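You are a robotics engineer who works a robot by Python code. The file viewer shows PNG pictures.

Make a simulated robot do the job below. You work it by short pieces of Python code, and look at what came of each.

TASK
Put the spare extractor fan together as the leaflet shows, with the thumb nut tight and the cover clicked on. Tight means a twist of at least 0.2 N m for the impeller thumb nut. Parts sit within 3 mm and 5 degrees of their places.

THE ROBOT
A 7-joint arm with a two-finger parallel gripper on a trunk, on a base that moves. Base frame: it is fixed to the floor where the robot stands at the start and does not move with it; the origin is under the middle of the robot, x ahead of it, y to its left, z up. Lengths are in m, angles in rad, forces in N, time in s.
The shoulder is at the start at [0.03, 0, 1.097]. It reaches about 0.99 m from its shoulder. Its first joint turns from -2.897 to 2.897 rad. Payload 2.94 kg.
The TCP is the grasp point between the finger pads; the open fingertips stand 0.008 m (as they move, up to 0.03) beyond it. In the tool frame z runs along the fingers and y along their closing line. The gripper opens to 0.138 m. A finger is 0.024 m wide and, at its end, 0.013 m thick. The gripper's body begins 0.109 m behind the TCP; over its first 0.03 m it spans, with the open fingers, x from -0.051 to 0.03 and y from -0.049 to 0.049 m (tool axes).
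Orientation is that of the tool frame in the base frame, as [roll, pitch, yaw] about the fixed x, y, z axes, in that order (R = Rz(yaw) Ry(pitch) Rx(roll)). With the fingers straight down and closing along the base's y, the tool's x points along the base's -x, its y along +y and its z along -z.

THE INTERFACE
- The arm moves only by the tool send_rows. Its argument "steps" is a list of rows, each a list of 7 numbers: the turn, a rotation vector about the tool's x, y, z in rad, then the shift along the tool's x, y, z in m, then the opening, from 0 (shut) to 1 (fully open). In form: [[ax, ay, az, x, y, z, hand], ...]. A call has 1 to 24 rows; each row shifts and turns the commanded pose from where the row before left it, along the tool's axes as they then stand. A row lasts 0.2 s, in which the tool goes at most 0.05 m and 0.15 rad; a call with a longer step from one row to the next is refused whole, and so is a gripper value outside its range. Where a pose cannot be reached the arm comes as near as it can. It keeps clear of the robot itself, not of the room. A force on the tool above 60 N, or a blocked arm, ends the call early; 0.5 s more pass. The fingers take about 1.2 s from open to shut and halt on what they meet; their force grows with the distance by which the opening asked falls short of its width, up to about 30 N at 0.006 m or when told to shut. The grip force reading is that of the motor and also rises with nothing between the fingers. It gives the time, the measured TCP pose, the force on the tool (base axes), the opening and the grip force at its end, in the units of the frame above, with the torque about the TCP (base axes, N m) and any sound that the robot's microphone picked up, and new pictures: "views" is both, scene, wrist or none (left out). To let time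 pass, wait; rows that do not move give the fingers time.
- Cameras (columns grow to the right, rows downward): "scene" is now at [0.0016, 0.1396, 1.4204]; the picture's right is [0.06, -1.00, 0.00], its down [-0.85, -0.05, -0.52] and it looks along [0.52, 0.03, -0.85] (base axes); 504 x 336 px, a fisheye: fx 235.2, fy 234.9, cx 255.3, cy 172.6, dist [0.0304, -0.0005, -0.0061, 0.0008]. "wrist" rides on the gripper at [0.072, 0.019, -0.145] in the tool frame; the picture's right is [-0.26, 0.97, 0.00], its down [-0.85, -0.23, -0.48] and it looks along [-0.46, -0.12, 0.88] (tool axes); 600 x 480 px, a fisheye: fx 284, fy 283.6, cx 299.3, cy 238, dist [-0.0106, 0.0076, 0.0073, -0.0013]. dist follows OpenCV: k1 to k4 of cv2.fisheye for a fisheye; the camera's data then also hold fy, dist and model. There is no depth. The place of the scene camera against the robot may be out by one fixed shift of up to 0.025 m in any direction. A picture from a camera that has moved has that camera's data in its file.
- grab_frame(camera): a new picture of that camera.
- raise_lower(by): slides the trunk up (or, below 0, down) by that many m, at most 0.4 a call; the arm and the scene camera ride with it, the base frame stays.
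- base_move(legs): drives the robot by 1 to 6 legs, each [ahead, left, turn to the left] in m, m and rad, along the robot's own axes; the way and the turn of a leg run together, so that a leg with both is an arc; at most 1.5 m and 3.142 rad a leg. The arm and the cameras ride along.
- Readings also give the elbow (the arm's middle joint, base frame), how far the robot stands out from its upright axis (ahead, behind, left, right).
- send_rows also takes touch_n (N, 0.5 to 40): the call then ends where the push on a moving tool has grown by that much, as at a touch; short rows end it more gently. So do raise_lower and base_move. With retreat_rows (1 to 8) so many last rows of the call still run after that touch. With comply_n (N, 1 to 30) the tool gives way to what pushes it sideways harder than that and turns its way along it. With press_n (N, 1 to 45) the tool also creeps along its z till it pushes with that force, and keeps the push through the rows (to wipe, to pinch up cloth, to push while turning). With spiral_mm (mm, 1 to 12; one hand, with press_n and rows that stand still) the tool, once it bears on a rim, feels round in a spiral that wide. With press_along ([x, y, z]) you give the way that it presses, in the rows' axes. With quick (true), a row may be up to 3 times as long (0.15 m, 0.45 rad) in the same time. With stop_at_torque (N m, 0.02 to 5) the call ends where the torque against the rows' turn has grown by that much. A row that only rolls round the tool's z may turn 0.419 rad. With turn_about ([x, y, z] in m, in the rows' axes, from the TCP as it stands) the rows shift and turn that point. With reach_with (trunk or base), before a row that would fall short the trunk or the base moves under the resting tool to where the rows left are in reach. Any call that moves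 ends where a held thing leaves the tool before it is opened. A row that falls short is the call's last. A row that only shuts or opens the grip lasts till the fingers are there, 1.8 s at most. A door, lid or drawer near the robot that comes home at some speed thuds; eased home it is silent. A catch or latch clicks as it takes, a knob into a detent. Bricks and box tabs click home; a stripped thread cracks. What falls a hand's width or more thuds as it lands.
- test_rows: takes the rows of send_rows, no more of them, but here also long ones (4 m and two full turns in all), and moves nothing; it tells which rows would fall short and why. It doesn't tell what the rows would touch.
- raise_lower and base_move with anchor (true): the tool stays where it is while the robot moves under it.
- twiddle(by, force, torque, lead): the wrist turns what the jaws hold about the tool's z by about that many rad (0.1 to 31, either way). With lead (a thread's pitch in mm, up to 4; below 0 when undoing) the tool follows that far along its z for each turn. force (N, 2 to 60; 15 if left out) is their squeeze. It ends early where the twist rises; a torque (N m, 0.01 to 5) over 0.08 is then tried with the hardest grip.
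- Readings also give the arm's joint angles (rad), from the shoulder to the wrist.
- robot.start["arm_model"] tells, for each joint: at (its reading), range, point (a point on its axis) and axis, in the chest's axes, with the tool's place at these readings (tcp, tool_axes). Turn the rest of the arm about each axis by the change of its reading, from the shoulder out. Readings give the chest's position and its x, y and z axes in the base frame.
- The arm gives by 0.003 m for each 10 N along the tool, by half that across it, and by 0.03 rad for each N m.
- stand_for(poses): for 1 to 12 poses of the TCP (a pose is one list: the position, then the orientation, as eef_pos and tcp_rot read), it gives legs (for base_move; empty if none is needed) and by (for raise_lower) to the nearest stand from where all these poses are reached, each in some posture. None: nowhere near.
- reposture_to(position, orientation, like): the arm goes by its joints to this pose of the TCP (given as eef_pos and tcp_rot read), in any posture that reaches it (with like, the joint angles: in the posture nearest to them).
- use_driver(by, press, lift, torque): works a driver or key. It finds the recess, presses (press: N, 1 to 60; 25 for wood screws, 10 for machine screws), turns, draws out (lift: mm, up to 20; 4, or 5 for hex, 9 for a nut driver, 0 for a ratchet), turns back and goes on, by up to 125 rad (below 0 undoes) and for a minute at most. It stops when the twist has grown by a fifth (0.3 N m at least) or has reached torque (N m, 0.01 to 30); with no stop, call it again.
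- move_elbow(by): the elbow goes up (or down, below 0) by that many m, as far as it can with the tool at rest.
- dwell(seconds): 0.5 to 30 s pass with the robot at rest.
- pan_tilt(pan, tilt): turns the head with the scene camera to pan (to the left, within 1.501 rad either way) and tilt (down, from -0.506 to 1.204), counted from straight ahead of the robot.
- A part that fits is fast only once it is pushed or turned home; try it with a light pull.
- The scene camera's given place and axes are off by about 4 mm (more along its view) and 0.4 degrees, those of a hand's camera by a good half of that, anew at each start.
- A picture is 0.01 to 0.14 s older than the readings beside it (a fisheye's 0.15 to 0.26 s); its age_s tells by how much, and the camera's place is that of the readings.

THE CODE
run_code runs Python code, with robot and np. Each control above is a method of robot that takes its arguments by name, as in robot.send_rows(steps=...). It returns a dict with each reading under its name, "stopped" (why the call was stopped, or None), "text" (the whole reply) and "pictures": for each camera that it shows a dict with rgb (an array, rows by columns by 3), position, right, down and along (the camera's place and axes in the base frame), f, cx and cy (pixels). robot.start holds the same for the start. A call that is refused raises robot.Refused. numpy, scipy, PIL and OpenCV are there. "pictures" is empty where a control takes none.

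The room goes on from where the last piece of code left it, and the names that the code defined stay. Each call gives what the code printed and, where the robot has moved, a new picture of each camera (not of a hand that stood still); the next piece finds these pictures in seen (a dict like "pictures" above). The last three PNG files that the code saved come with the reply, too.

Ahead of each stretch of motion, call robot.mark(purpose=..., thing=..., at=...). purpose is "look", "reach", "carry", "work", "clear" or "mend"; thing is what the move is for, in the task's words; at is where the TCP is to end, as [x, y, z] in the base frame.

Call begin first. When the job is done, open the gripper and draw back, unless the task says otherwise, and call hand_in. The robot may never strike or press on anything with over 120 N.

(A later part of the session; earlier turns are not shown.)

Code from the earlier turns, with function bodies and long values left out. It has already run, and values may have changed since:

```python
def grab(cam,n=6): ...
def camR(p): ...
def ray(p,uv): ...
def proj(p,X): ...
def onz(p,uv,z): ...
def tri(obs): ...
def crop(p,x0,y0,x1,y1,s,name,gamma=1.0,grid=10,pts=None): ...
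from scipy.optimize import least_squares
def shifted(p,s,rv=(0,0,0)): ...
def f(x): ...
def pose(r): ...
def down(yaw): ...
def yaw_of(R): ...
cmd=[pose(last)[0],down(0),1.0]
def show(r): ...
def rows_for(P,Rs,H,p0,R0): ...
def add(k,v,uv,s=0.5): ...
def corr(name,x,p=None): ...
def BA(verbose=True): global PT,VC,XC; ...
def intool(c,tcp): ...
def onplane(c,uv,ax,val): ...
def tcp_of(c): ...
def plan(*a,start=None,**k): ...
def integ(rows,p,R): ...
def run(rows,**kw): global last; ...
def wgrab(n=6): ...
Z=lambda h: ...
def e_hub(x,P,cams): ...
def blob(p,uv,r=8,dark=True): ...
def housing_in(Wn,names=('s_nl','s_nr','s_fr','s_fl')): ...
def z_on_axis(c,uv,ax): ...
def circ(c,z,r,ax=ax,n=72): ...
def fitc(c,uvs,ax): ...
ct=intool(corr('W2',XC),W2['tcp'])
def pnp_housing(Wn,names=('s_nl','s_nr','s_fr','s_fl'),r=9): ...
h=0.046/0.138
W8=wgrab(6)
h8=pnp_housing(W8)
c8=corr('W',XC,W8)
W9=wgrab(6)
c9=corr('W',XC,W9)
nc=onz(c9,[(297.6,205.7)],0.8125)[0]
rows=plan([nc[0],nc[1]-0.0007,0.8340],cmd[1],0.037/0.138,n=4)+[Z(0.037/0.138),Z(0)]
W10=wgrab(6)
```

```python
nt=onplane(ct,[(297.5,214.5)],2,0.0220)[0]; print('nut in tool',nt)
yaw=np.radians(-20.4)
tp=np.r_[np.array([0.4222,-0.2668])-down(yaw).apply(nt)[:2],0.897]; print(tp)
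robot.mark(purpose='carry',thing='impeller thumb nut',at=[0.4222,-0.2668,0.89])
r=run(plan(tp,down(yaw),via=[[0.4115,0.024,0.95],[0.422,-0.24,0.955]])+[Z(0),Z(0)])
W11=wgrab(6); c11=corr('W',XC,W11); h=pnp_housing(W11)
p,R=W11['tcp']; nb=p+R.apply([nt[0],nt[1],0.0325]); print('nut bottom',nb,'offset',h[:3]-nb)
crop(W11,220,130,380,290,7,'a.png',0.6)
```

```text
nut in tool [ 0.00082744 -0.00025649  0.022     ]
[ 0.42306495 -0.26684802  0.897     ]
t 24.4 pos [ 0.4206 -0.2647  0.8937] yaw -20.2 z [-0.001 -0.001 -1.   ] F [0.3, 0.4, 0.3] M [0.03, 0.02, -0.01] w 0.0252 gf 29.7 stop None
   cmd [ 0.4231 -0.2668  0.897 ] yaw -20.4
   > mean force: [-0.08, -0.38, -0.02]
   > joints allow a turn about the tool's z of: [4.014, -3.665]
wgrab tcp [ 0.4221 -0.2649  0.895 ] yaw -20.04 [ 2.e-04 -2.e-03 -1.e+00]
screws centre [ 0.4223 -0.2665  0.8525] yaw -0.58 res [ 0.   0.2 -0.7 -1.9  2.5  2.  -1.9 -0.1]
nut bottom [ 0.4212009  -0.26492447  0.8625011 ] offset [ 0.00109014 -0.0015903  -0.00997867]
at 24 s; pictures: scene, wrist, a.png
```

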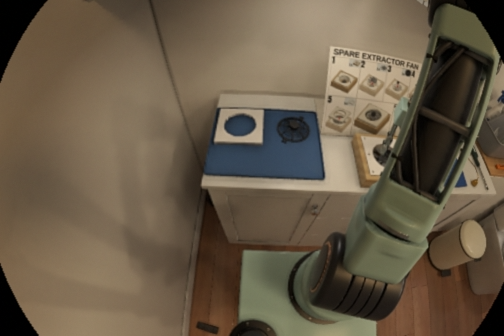

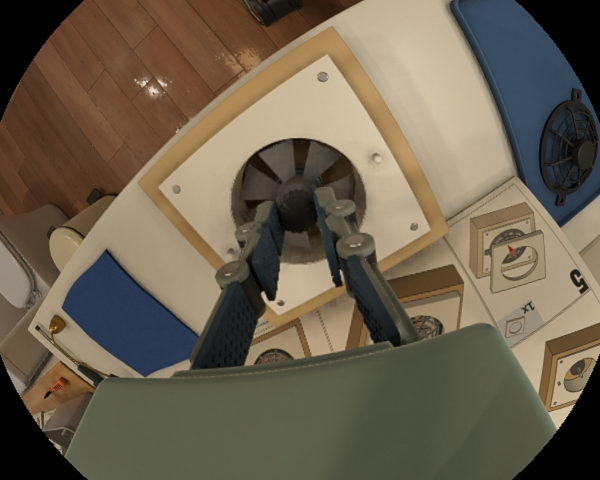

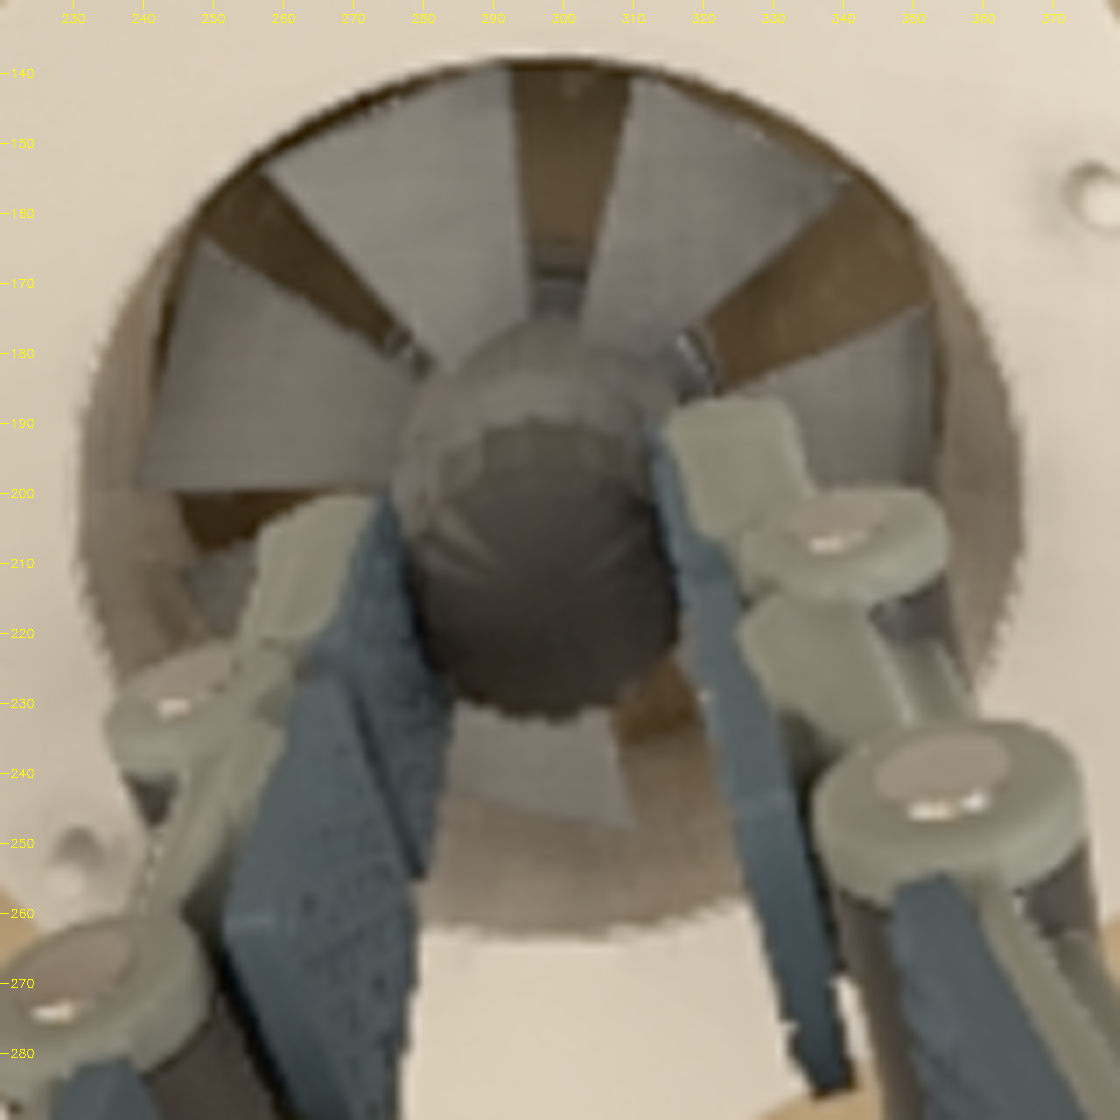

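```python
h=pnp_housing(W11,('s_nl','s_nr','s_fl'))
print('offset',h[:3]-nb)
q=onz(c11,[(256.5,153.5),(248.5,163),(239,199.3),(309.8,248.5),(339.5,155),(352.5,172.5)],0.834); print(q.round(4))
```

```text
screws centre [ 0.423  -0.2659  0.8537] yaw 0.00 res [ 0.1  0.2 -0.2  0.   0.  -0.2]
offset [ 0.00177407 -0.00097433 -0.00877533]
[[ 0.3773 -0.2708  0.834 ]
 [ 0.3794 -0.2801  0.834 ]
 [ 0.3976 -0.3045  0.834 ]
 [ 0.4663 -0.2845  0.834 ]
 [ 0.4135 -0.2218  0.834 ]
 [ 0.4304 -0.2208  0.834 ]]
at 24 s; pictures: none, as the robot has not moved
```

```python
t0=cmd[0]+[0.0002,0.0002,0]
Ps=[np.r_[t0[:2],z] for z in np.arange(0.8955,0.8825,-0.0015)]
r=run(rows_for(Ps,[cmd[1]]*len(Ps),[0]*len(Ps),cmd[0],cmd[1]),touch_n=4)
W12=wgrab(6); c12=corr('W',XC,W12); h=pnp_housing(W12,('s_nl','s_nr','s_fl'))
p,R=W12['tcp']; nb=p+R.apply([nt[0],nt[1],0.0325]); print('nut bottom',nb,'offset',h[:3]-nb)
crop(W12,220,130,380,290,7,'a.png',0.6)
```

```text
t 26.6 pos [ 0.4227 -0.266   0.8868] yaw -20.3 z [-0.004 -0.002 -1.   ] F [-2.4, -0.3, 0.6] M [0.01, 0.01, 0.02] w 0.0252 gf 29.4 stop stopped in row 8: the force on the tool changed by as much as was asked; the commanded pose now lies on the row's line, as far along as the tool got
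   cmd [ 0.4227 -0.266   0.8868] yaw -20.3
   > joints allow a turn about the tool's z of: [4.014, -3.665]
   > stopped in row 8: the force on the tool changed by as much as was asked; the commanded pose now lies on the row's line, as far along as the tool got
wgrab tcp [ 0.4242 -0.2667  0.8866] yaw -20.19 [-0.0018 -0.0019 -1.    ]
screws centre [ 0.423  -0.2665  0.8533] yaw -0.01 res [ 0.1  0.1 -0.1 -0.   0.  -0.1]
nut bottom [ 0.42323163 -0.26675503  0.8540743 ] offset [-0.00020907  0.00027516 -0.0007851 ]
at 27 s; pictures: scene, wrist, a.png
```

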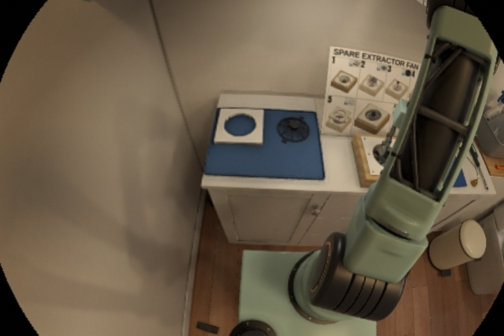

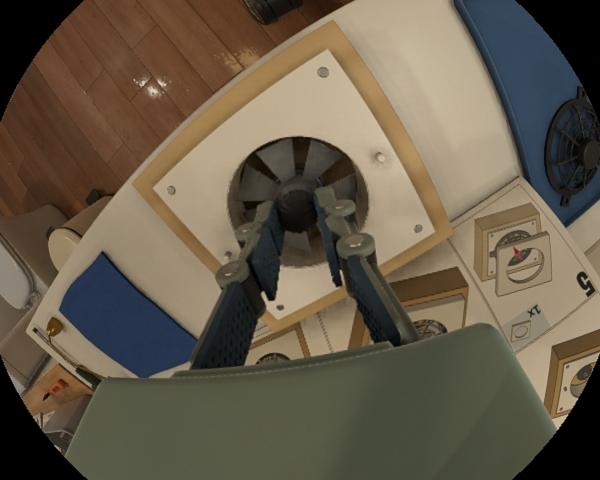

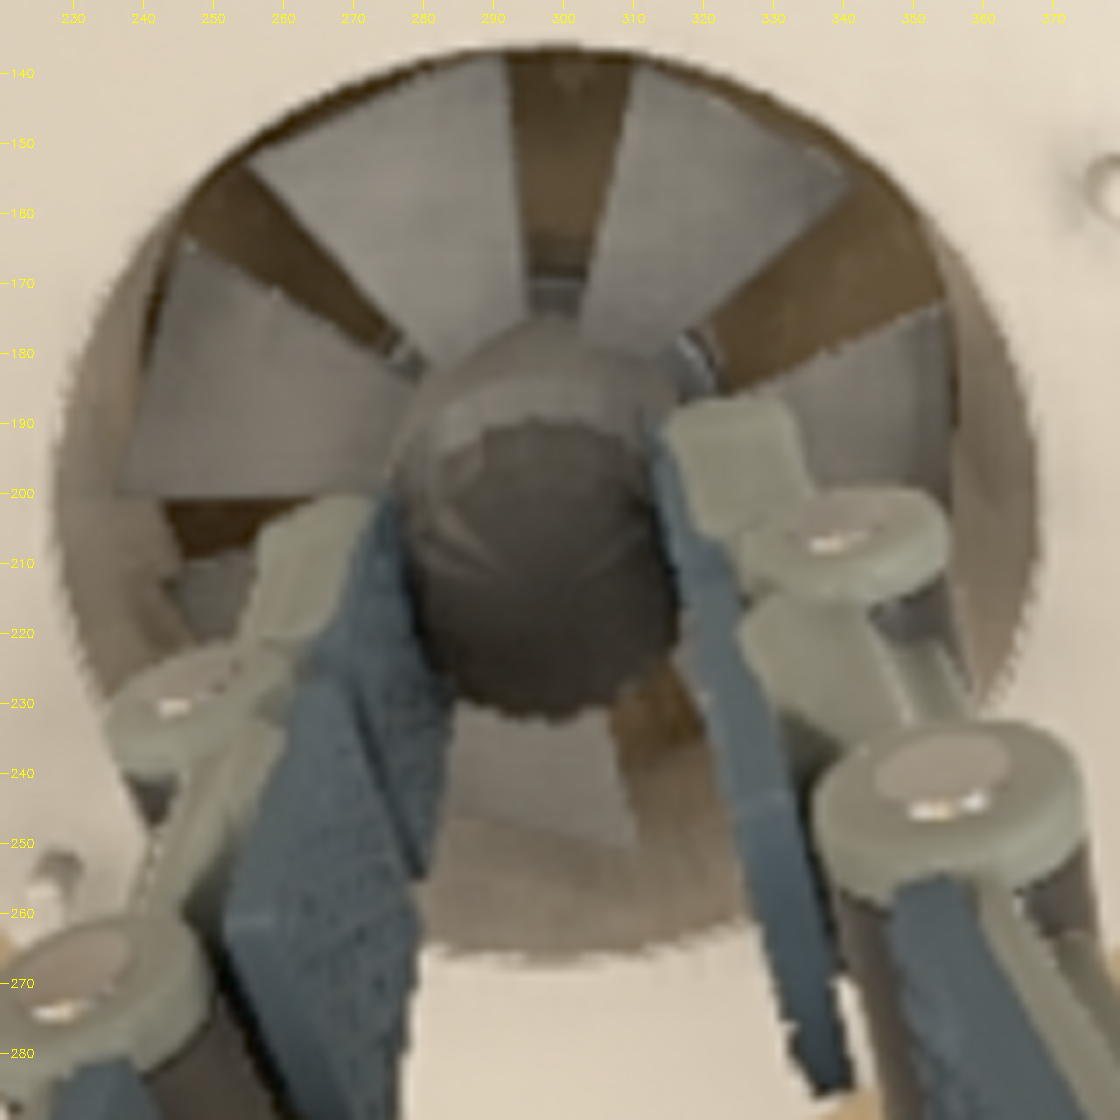

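```python
robot.mark(purpose='work',thing='impeller thumb nut',at=[0.4222,-0.2666,0.882])
r=run(rows_for([cmd[0]+[-0.001,0,-0.0005]],[cmd[1]],[0],cmd[0],cmd[1]))
r=robot.twiddle(by=31,force=15,torque=0.3,lead=1.0); last=r; show(r); print(r['text'])
W13=wgrab(6); crop(W13,220,130,380,290,7,'a.png',0.6)
```

```text
t 27.0 pos [ 0.4226 -0.266   0.8868] yaw -20.3 z [-0.002 -0.003 -1.   ] F [-0.6, -0.8, -0.2] M [0.02, 0.01, -0.03] w 0.0252 gf 29.3 stop None
   cmd [ 0.4217 -0.266   0.8863] yaw -20.3
   > joints allow a turn about the tool's z of: [4.014, -3.665]
t 92.5 pos [ 0.4209 -0.2662  0.8817] yaw 128.6 z [ 0.016 -0.004 -1.   ] F [-0.4, -0.3, 0.2] M [0.0, -0.02, 0.01] w 0.0384 gf 0.0 stop None
clock: 92.5
eef_pos: [0.4209, -0.2662, 0.8817]
tcp_rot: [-3.131, -0.013, -0.897]
wrist_force: [-0.4, -0.3, 0.2]
mean force: [0.04, -0.16, -0.19]
moment: [0.0, -0.02, 0.01]
gripper_width: 0.0384
grip_force: 0.0
joint angles: [-0.126, 0.763, -0.969, 1.888, 0.808, 0.923, 2.8]
elbow: [0.2946, 0.0006, 1.343]
trunk travel left (down, up): [-0.317, 0.137]
robot x, y, heading: [-0.0017, -0.0007, -0.002]
stands out: [0.475, 0.283, 0.283, 0.356]
chest position: [-0.0003, -0.0002, 1.0969]
chest axes: [[1.0, 0.0, 0.0], [0.0, 1.0, 0.0], [0.0, 0.0, 1.0]]
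head pan, tilt: [0.056, 1.025]
fingers rolled: 22.515
strokes: 8
wgrab tcp [ 0.4192 -0.2662  0.8822] yaw 128.76 [ 0.0158 -0.0021 -0.9999]
at 93 s; pictures: scene, wrist, a.png
```

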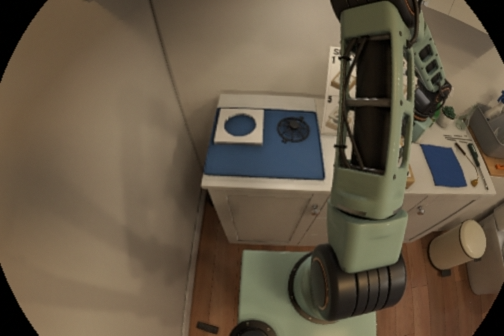

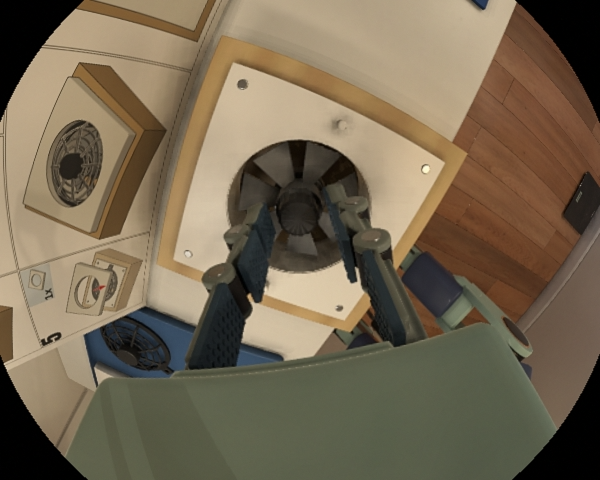

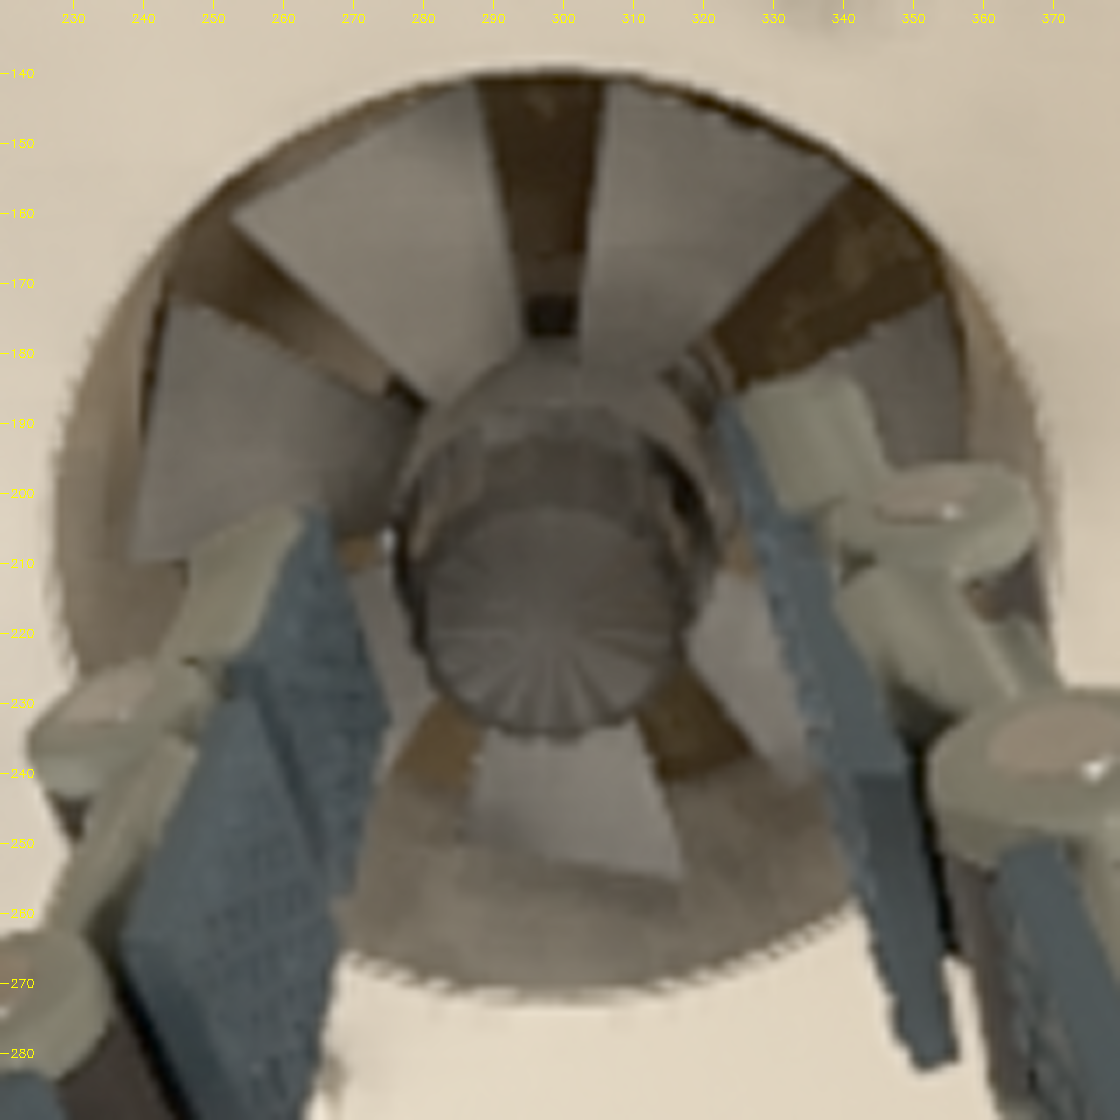

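```python
print({k:v for k,v in r.items() if k not in('text','pictures')})
h13=pnp_housing(W13,('s_nl','s_nr','s_fl','s_fr')); c13=corr('W',XC,W13)
h12=pnp_housing(W12,('s_nl','s_nr','s_fl'))
for c,h,uvs in ((c12,h12,[(297.5,232.6),(288,230),(307,230)]),(c13,h13,[(298,235.3),(288,232.5),(308.5,232)])):
    o=least_squares(lambda x:np.linalg.norm(onz(c,uvs,x[0])[:,:2]-h[:2],axis=1)-0.013,[0.86]); print('nut top rel screws',o.x-h[2],o.fun)
crop(W13,265,172,335,245,14,'a.png',0.6,grid=5,pts=np.r_[circ(c13,h13[2]-0.003,0.016,h13[:2],36)])
crop(W12,265,172,335,245,14,'b.png',0.6,grid=5,pts=np.r_[circ(c12,h12[2]-0.003,0.016,h12[:2],36)])
crop(W13,0,50,180,370,4,'c.png',1)
```

```text
{'stopped': None, 'clock': 92.5, 'eef_pos': [0.4209, -0.2662, 0.8817], 'tcp_rot': [-3.131, -0.013, -0.897], 'wrist_force': [-0.4, -0.3, 0.2], 'mean force': [0.04, -0.16, -0.19], 'moment': [0.0, -0.02, 0.01], 'gripper_width': 0.0384, 'grip_force': 0.0, 'joint angles': [-0.126, 0.763, -0.969, 1.888, 0.808, 0.923, 2.8], 'elbow': [0.2946, 0.0006, 1.343], 'trunk travel left (down, up)': [-0.317, 0.137], 'robot x, y, heading': [-0.0017, -0.0007, -0.002], 'stands out': [0.475, 0.283, 0.283, 0.356], 'chest position': [-0.0003, -0.0002, 1.0969], 'chest axes': [[1.0, 0.0, 0.0], [0.0, 1.0, 0.0], [0.0, 0.0, 1.0]], 'head pan, tilt': [0.056, 1.025], 'fingers rolled': 22.515, 'strokes': 8}
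screws centre [ 0.4197 -0.2659  0.8524] yaw 0.17 res [-0.4 -1.1  0.5  0.3 -0.1  0.6 -0.1 -0.1]
screws centre [ 0.423  -0.2665  0.8533] yaw -0.01 res [ 0.1  0.1 -0.1 -0.   0.  -0.1]
nut top rel screws [0.01163189] [ 2.00014258e-04 -6.34744430e-05 -1.61399434e-04]
nut top rel screws [0.00935188] [ 0.00022626 -0.00010223 -0.00015945]
at 93 s; pictures: a.png, b.png, c.png
```

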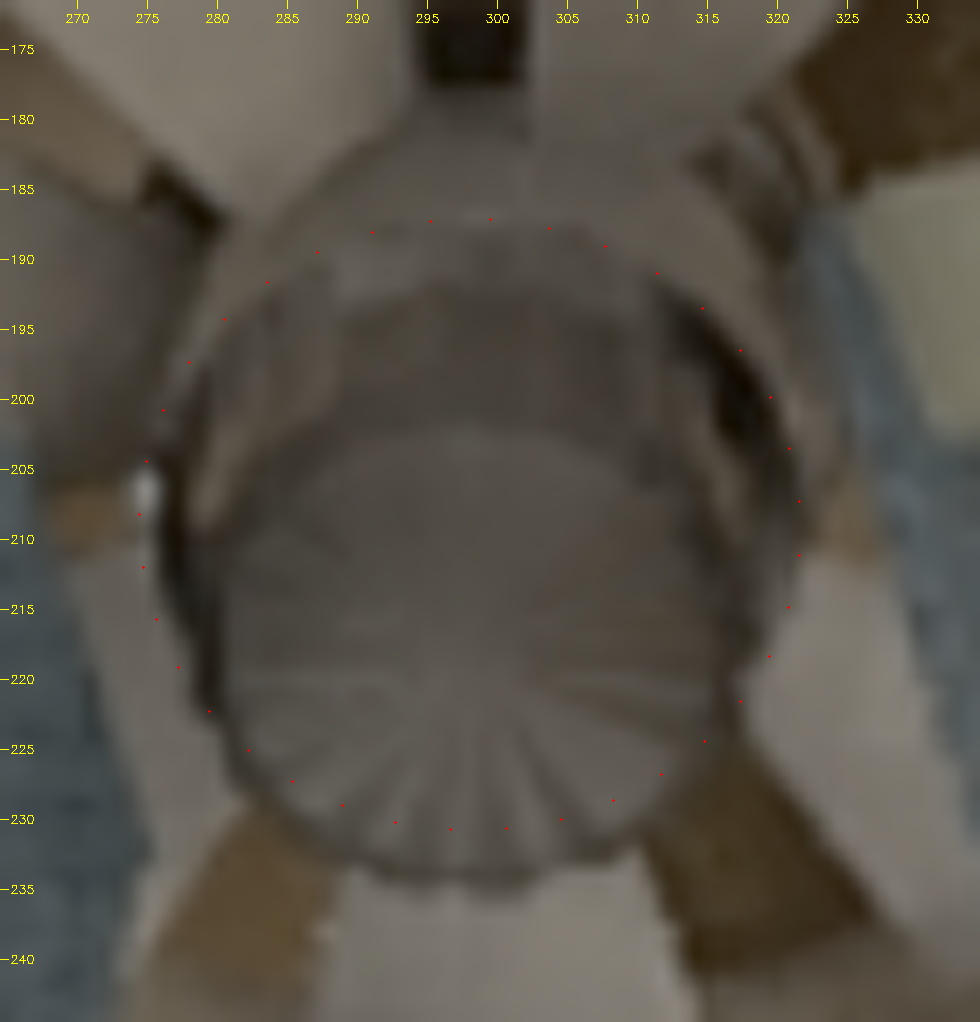

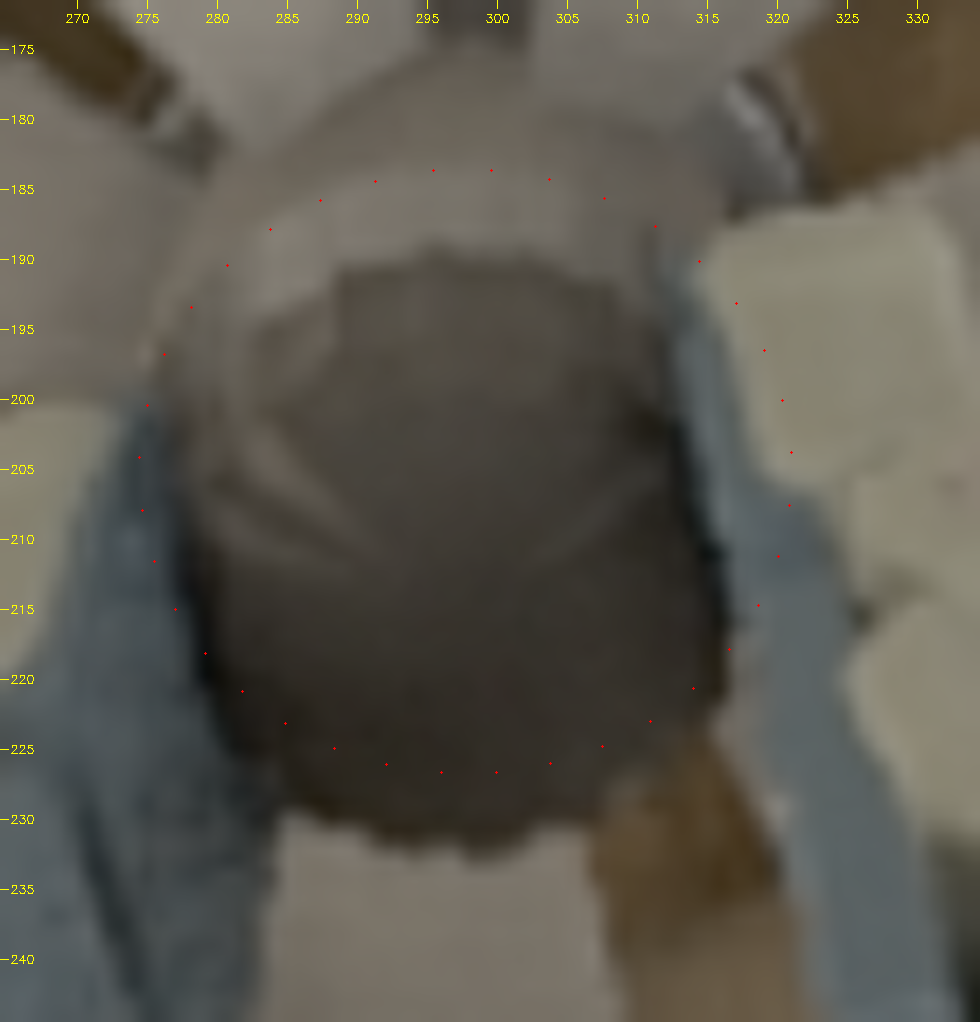

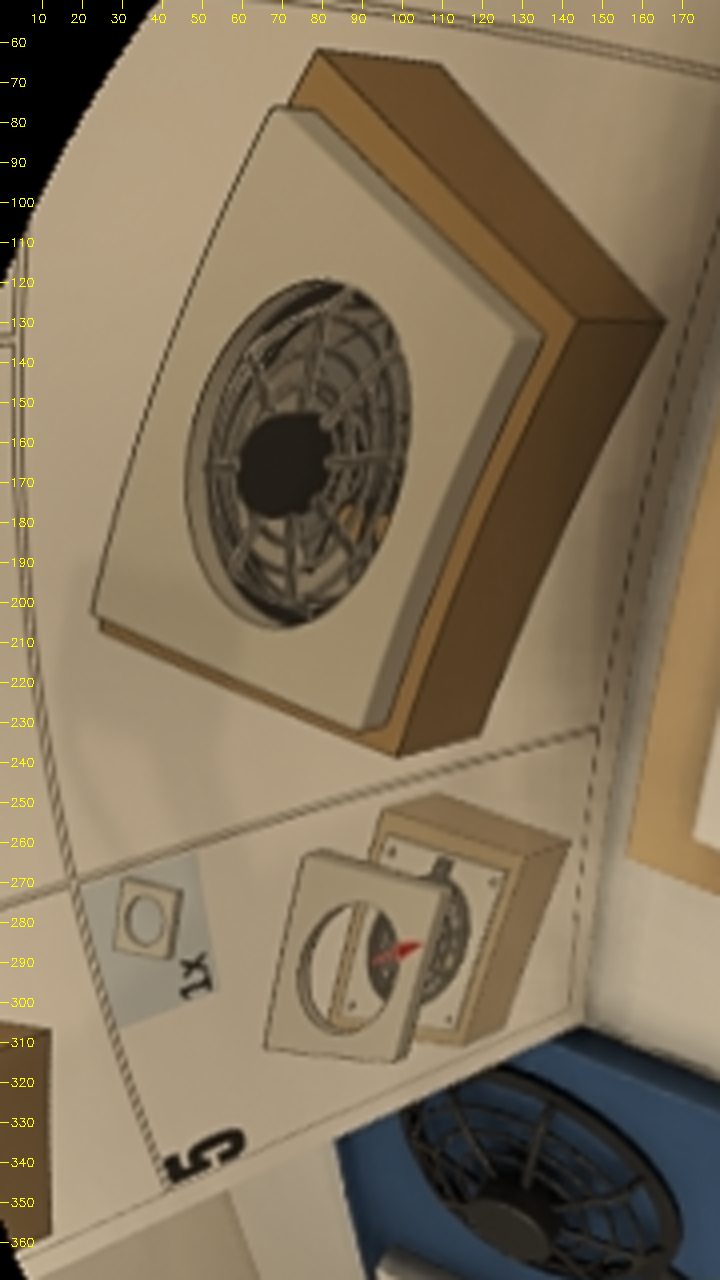

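```python
r=robot.twiddle(by=22,force=15,torque=0.3,lead=0.7); last=r; show(r); print(r['text'])
W14=wgrab(6); h14=pnp_housing(W14,('s_nl','s_nr','s_fl','s_fr')); c14=corr('W',XC,W14)
crop(W14,265,172,335,245,14,'a.png',0.6,grid=5,pts=np.r_[circ(c14,h14[2]-0.003,0.016,h14[:2],36)])
```

```text
t 115.3 pos [ 0.4209 -0.2661  0.8813] yaw -168.7 z [ 0.012 -0.005 -1.   ] F [0.0, 0.2, 0.0] M [-0.02, 0.05, 0.03] w 0.0384 gf 0.0 stop the twist at the wrist rose to the torque asked for
clock: 115.3
eef_pos: [0.4209, -0.2661, 0.8813]
tcp_rot: [3.134, -0.011, 0.198]
wrist_force: [0.0, 0.2, 0.0]
mean force: [0.16, -0.03, -0.26]
moment: [-0.02, 0.05, 0.03]
gripper_width: 0.0384
grip_force: 0.0
joint angles: [0.03, 0.648, -0.731, 1.887, 0.588, 0.819, 1.873]
elbow: [0.2668, -0.0292, 1.3702]
trunk travel left (down, up): [-0.317, 0.137]
robot x, y, heading: [-0.0017, -0.0007, -0.002]
stands out: [0.517, 0.283, 0.283, 0.317]
chest position: [-0.0003, -0.0002, 1.0969]
chest axes: [[1.0, 0.0, 0.0], [0.0, 1.0, 0.0], [0.0, 0.0, 1.0]]
head pan, tilt: [0.056, 1.025]
fingers rolled: 2.217
strokes: 3
stopped: the twist at the wrist rose to the torque asked for
wgrab tcp [ 0.4196 -0.2667  0.8821] yaw -168.61 [ 0.01   -0.0059 -0.9999]
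screws centre [ 0.4188 -0.267   0.8507] yaw -0.41 res [-3.   1.4  2.4 -2.7  0.8 -0.2 -0.5  1.7]
at 115 s; pictures: scene, wrist, a.png
```

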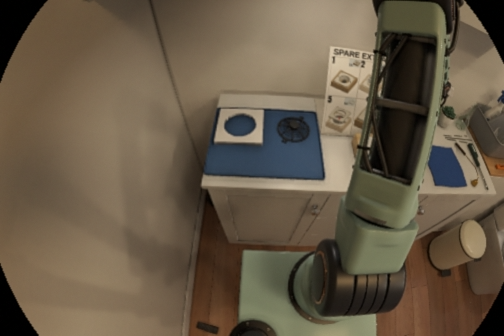

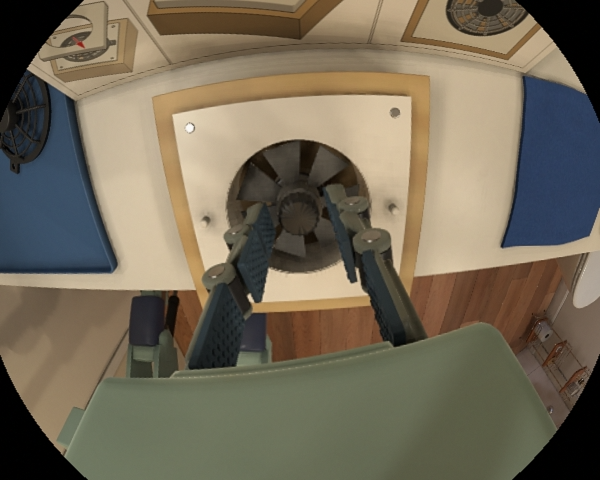

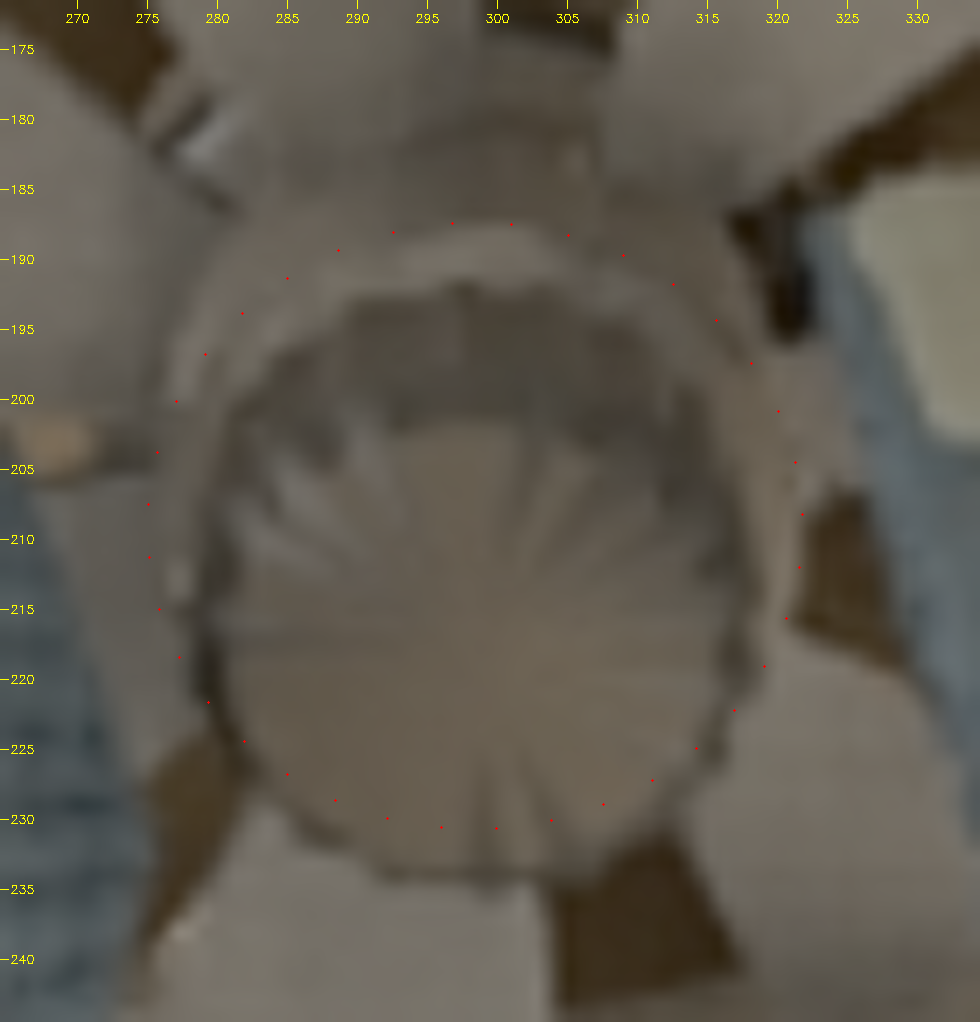

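```python
gh=PT['g_hub']; gn,gf=PT['g_n'],PT['g_f']; print(gh,gn,gf,(gn+gf)/2,np.degrees(np.arctan2(*(gf-gn)[[1,0]])),np.linalg.norm(gf-gn))
gc=(gn+gf)[:2]/2
for n,uvs in (('W4',[(518,177),(521,168),(529,162.3),(536.5,166),(537.8,175),(534,186),(526,191.5),(520,187)]),('W1',[(216.5,327),(222,321.5),(229,320.7),(239,324.5),(244.7,331),(242,337.5),(234,340),(222,336)])):
    q=onz(VC[n],uvs,gh[2]); o=least_squares(lambda x:np.linalg.norm(q[:,:2]-x[:2],axis=1)-x[2],[0.55,0.03,0.015]); print(n,o.x.round(4))
def on_cyl(c,uv,ax,rad):
    d=ray(c,uv)[0]; p=c['position']; a=d[:2]@d[:2]; b=2*d[:2]@(p[:2]-ax); cc=(p[:2]-ax)@(p[:2]-ax)-rad**2
    t=(-b-np.sqrt(b*b-4*a*cc))/(2*a); X=p+t*d; return X[2].round(4),np.degrees(np.arctan2(*(X[:2]-ax)[::-1])).round(1)
for n,uv in (('W4',(514.3,168.7)),('W4',(512.3,180)),('W1',(238.5,317.2)),('W1',(227.7,314.3))): print(on_cyl(VC[n],uv,gc,0.016))
print('wire outer',tri([(VC['W4'],(514.3,136.5)),(VC['W1'],(253.3,299))]))
cmd[0]=(pose(last)[0]+W14['tcp'][0])/2; cmd[1]=pose(last)[1]; cmd[2]=0.0384/0.138
rows=plan([gc[0],gc[1],0.875],down(np.radians(80)),0.052/0.138,via=[[0.42,-0.266,0.99],[0.43,-0.03,0.98],[0.55,0.029,0.95]],rspan=(0.08,0.95),hspan=(0.2,0.7),w=0.125)
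print(len(rows),robot.test_rows(steps=rows)['text'])
p,R=cmd[0],cmd[1]
for w_ in rows:
    p,R=integ([w_],p,R); print(p.round(3),round(np.degrees(yaw_of(R))),round(np.linalg.norm(w_[:3]),3))
```

```text
[0.54991507 0.02997612 0.82707364] [0.49506295 0.06128663 0.80444239] [ 0.60516039 -0.00266781  0.80436147] [0.55011167 0.02930941 0.80440193] -30.15185379975525 0.12732487598591652
W4 [0.5505 0.0303 0.0169]
W1 [0.5507 0.0292 0.0164]
(np.float64(0.8177), np.float64(-142.6))
(np.float64(0.8167), np.float64(-92.7))
(np.float64(0.8175), np.float64(126.8))
(np.float64(0.8167), np.float64(174.1))
wire outer (array([0.52942468, 0.05762622, 0.78924354]), [array([4.7 , 5.53]), array([-2.54, -6.92])])
20 would fall short: row 13, 14, 15, 16, 17, 18, 19 (row 13: joint 7 at its end (1 is at the shoulder); short by 0.016 m and 0.087 rad; another posture of the arm reaches the last pose; with reach_with the robot looks for a place from which the rows are in reach)
[ 0.42  -0.266  0.891] -169 0.0
[ 0.421 -0.261  0.908] -169 0.0
[ 0.422 -0.247  0.925] -174 0.088
[ 0.424 -0.23   0.939] 179 0.121
[ 0.427 -0.21   0.948] 172 0.121
[ 0.431 -0.189  0.955] 165 0.121
[ 0.436 -0.168  0.96 ] 158 0.121
[ 0.442 -0.147  0.962] 152 0.121
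[ 0.449 -0.126  0.964] 145 0.121
[ 0.456 -0.105  0.964] 138 0.121
[ 0.465 -0.084  0.962] 131 0.121
[ 0.474 -0.064  0.959] 124 0.121
[ 0.485 -0.045  0.955] 117 0.121
[ 0.496 -0.027  0.949] 110 0.121
[ 0.508 -0.01   0.942] 103 0.121
[0.521 0.005 0.932] 96 0.121
[0.534 0.017 0.918] 89 0.121
[0.545 0.026 0.901] 82 0.121
[0.549 0.029 0.884] 80 0.034
[0.55  0.029 0.875] 80 0.0
at 115 s; pictures: scene, wrist
```

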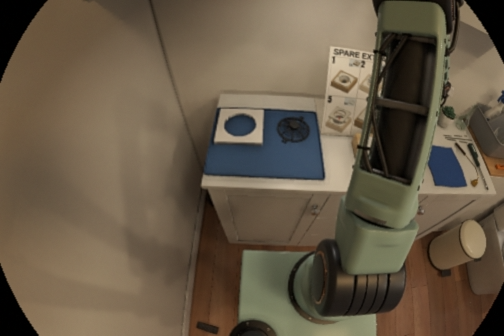

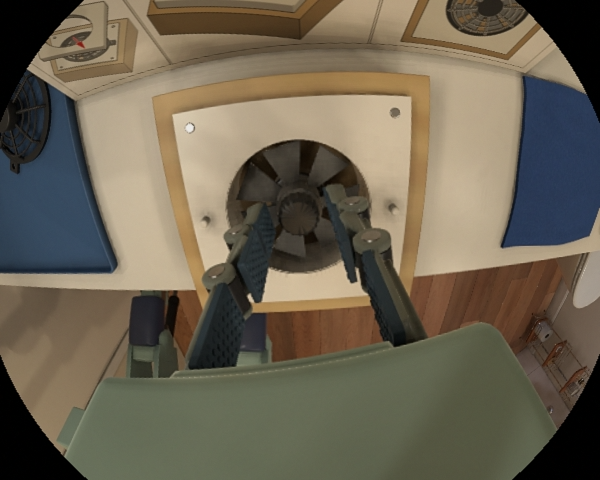

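```python
print('back edge',onz(VC['S0'],[(221,93.5),(270,94.5),(312,97)],0.7985).round(3),'left edge',onz(VC['S0'],[(201.5,186),(219,96)],0.7985).round(3))
yawg=np.radians(-120.15)
rows=plan([gc[0],gc[1],0.872],down(yawg),0.050/0.138,via=[[0.42,-0.266,0.98],[0.44,-0.03,0.96],[0.55,0.029,0.94]],rspan=(0.1,0.9),hspan=(0.2,0.7),v=0.036)+[Z(0.050/0.138)]*2
t=robot.test_rows(steps=rows)['text']; print(len(rows),t)
if t.startswith('every'):
    robot.mark(purpose='reach',thing='fan guard',at=[0.550,0.029,0.849])
    r=run(rows)
    W15=wgrab(8); c15=corr('W',XC,W15)
    crop(W15,190,110,410,300,6,'a.png',0.55,pts=np.r_[circ(c15,0.827,0.0165,gc,36),proj(c15,[gn,gf])])
```

```text
back edge [[ 0.734  0.308  0.798]
 [ 0.734  0.111  0.798]
 [ 0.734 -0.058  0.798]] left edge [[0.314 0.31  0.798]
 [0.719 0.314 0.798]]
15 every row is in reach
t 118.5 pos [0.551  0.0285 0.8699] yaw -120.1 z [ 0.003  0.002 -1.   ] F [-1.0, -0.7, 0.3] M [0.01, -0.01, -0.03] w 0.0496 gf 0.1 stop None
   cmd [0.5501 0.0293 0.872 ] yaw -120.2
   > mean force: [0.08, -0.3, -0.23]
   > joints allow a turn about the tool's z of: [1.571, -5.934]
wgrab tcp [0.5494 0.0267 0.8713] yaw -120.13 [ 0.0023 -0.0015 -1.    ]
at 118 s; pictures: scene, wrist, a.png
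```

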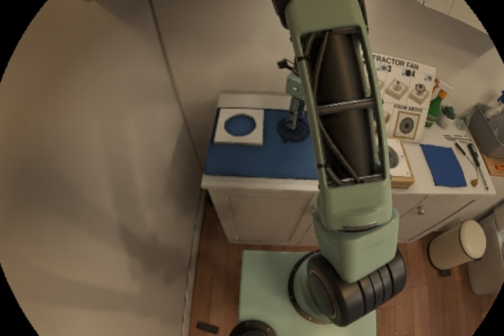

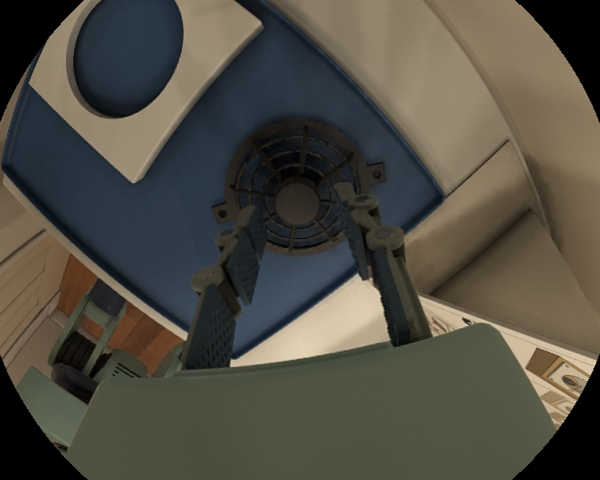

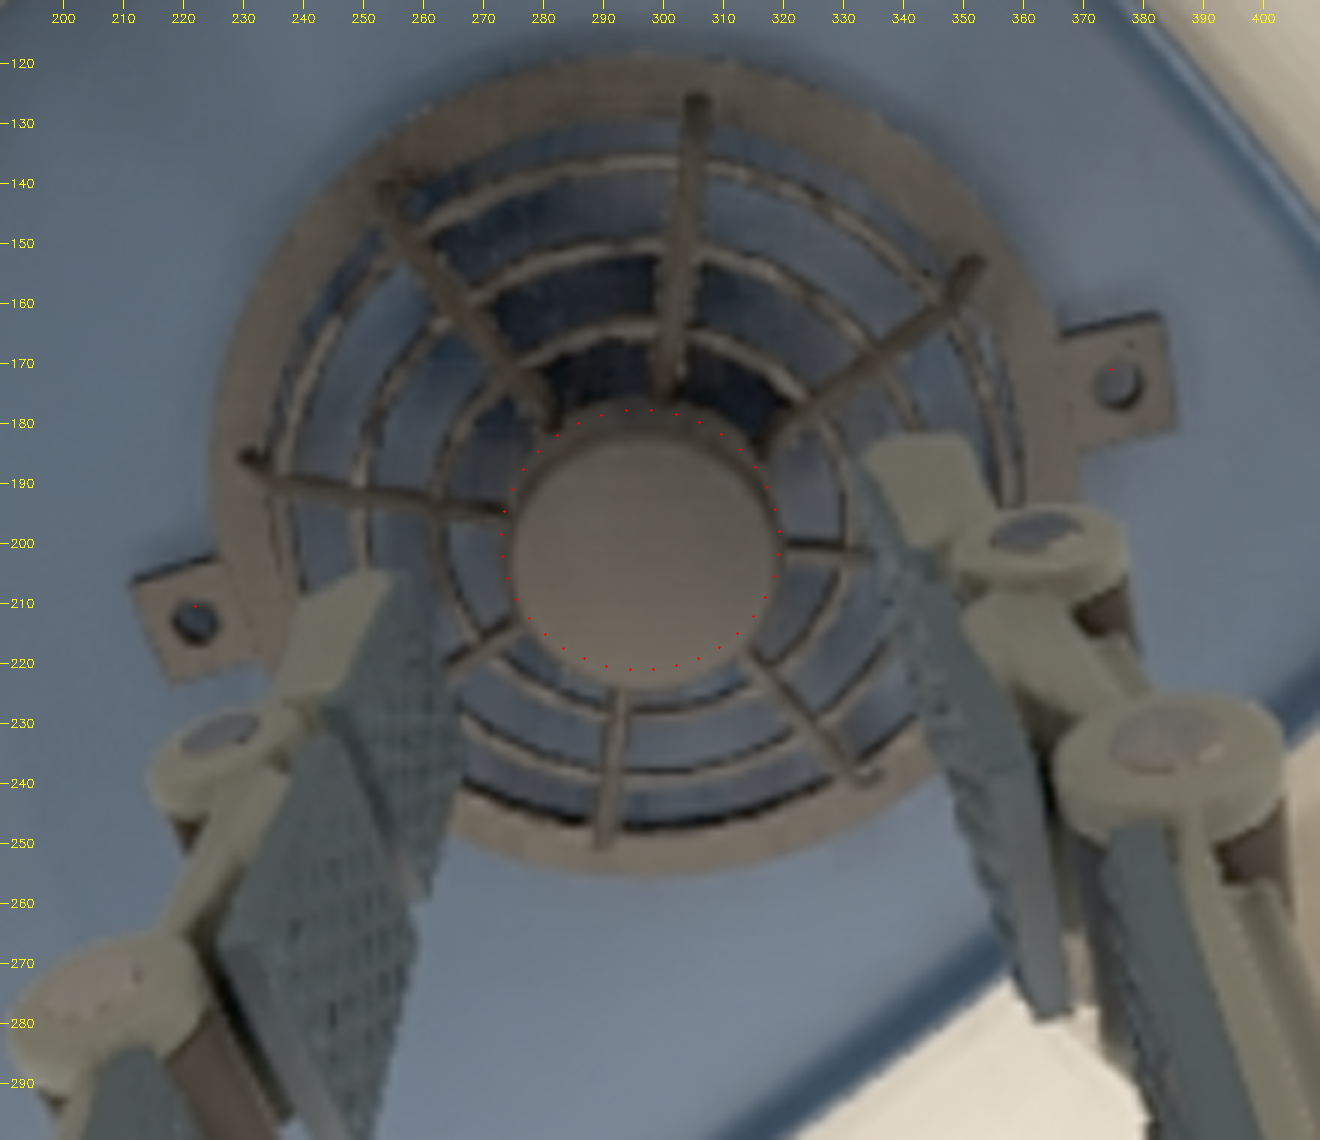

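```python
crop(W15,20,0,280,200,5,'a.png',0.8)
print(onz(c15,[(222,213.1),(375.8,173.3)],0.8044).round(4),onz(c15,[(222,213.1),(375.8,173.3)],0.8044).mean(0),onz(c15,[(297,203.2)],0.827))
gq=onz(c15,[(222,213.1),(375.8,173.3)],0.8044).mean(0)[:2]
print('hub z',z_on_axis(c15,(297,203.2),gq))
for nm,uvs in (('wire3',[(297,136),(270,141.8),(243,170),(238,200),(330,145),(352.5,170),(297,246),(275,242),(322,241.5)]),('wire1',[(297,163.5),(263,190),(329.5,195),(297,227),(275,171)]),('ring out',[(297,118.3),(224.5,185),(297,255.7),(365,160),(250,143),(270,250.3)])):
    o=least_squares(lambda x:np.linalg.norm(onz(c15,uvs,x[0])[:,:2]-gq,axis=1)-x[1],[0.815,0.04]); print(nm,o.x.round(4),o.fun.round(4))
p,R=W15['tcp']; print('guard centre in tool',R.inv().apply(np.r_[gq,0.823]-p))
```

```text
[[ 0.4932  0.0598  0.8044]
 [ 0.6046 -0.0047  0.8044]] [0.54887318 0.02757373 0.8044    ] [[0.54880945 0.02718816 0.827     ]]
hub z (np.float64(0.8278), np.float64(0.33))
wire3 [0.8094 0.0459] [-0.0004 -0.0002 -0.0005  0.0005  0.0001  0.0008 -0.0004 -0.0004  0.0004]
wire1 [0.8136 0.0256] [ 0.0001  0.0004 -0.0007  0.0002  0.0001]
ring out [0.8066 0.0569] [ 0.0015  0.0005  0.      0.0021 -0.0036 -0.0005]
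guard centre in tool [ 0.00049275 -0.0010285   0.04825252]
at 118 s; pictures: a.png
```

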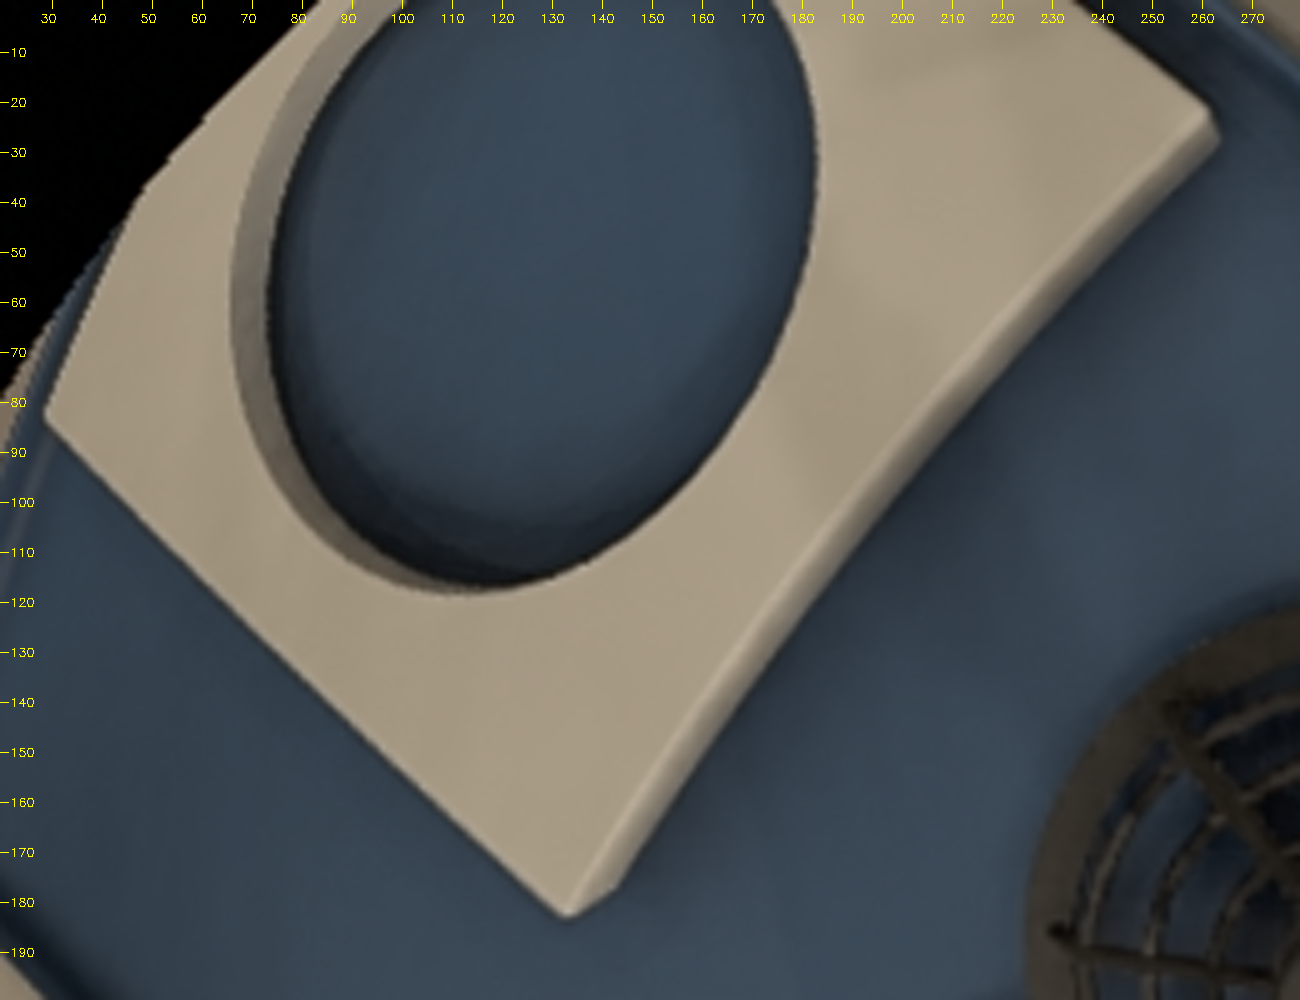

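```python
tp=np.array([cmd[0][0]-0.0005,cmd[0][1]+0.0002,0.8494])
r=run(plan(tp,cmd[1],0.043/0.138,n=4)+[Z(0.043/0.138),Z(0)])
W16=wgrab(8); c16=corr('W',XC,W16)
crop(W16,190,110,410,300,6,'a.png',0.55)
```

```text
t 120.4 pos [0.5473 0.0297 0.8516] yaw -120.2 z [ 0.002 -0.005 -1.   ] F [-1.3, -0.9, 5.4] M [-0.06, -0.08, -0.02] w 0.0334 gf 30.0 stop None
   cmd [0.5496 0.0295 0.8494] yaw -120.2
   > mean force: [-0.4, -0.17, 4.94]
   > joints allow a turn about the tool's z of: [1.571, -5.934]
wgrab tcp [0.5486 0.0295 0.852 ] yaw -120.20 [ 0.0018 -0.0051 -1.    ]
at 120 s; pictures: scene, wrist, a.png
```

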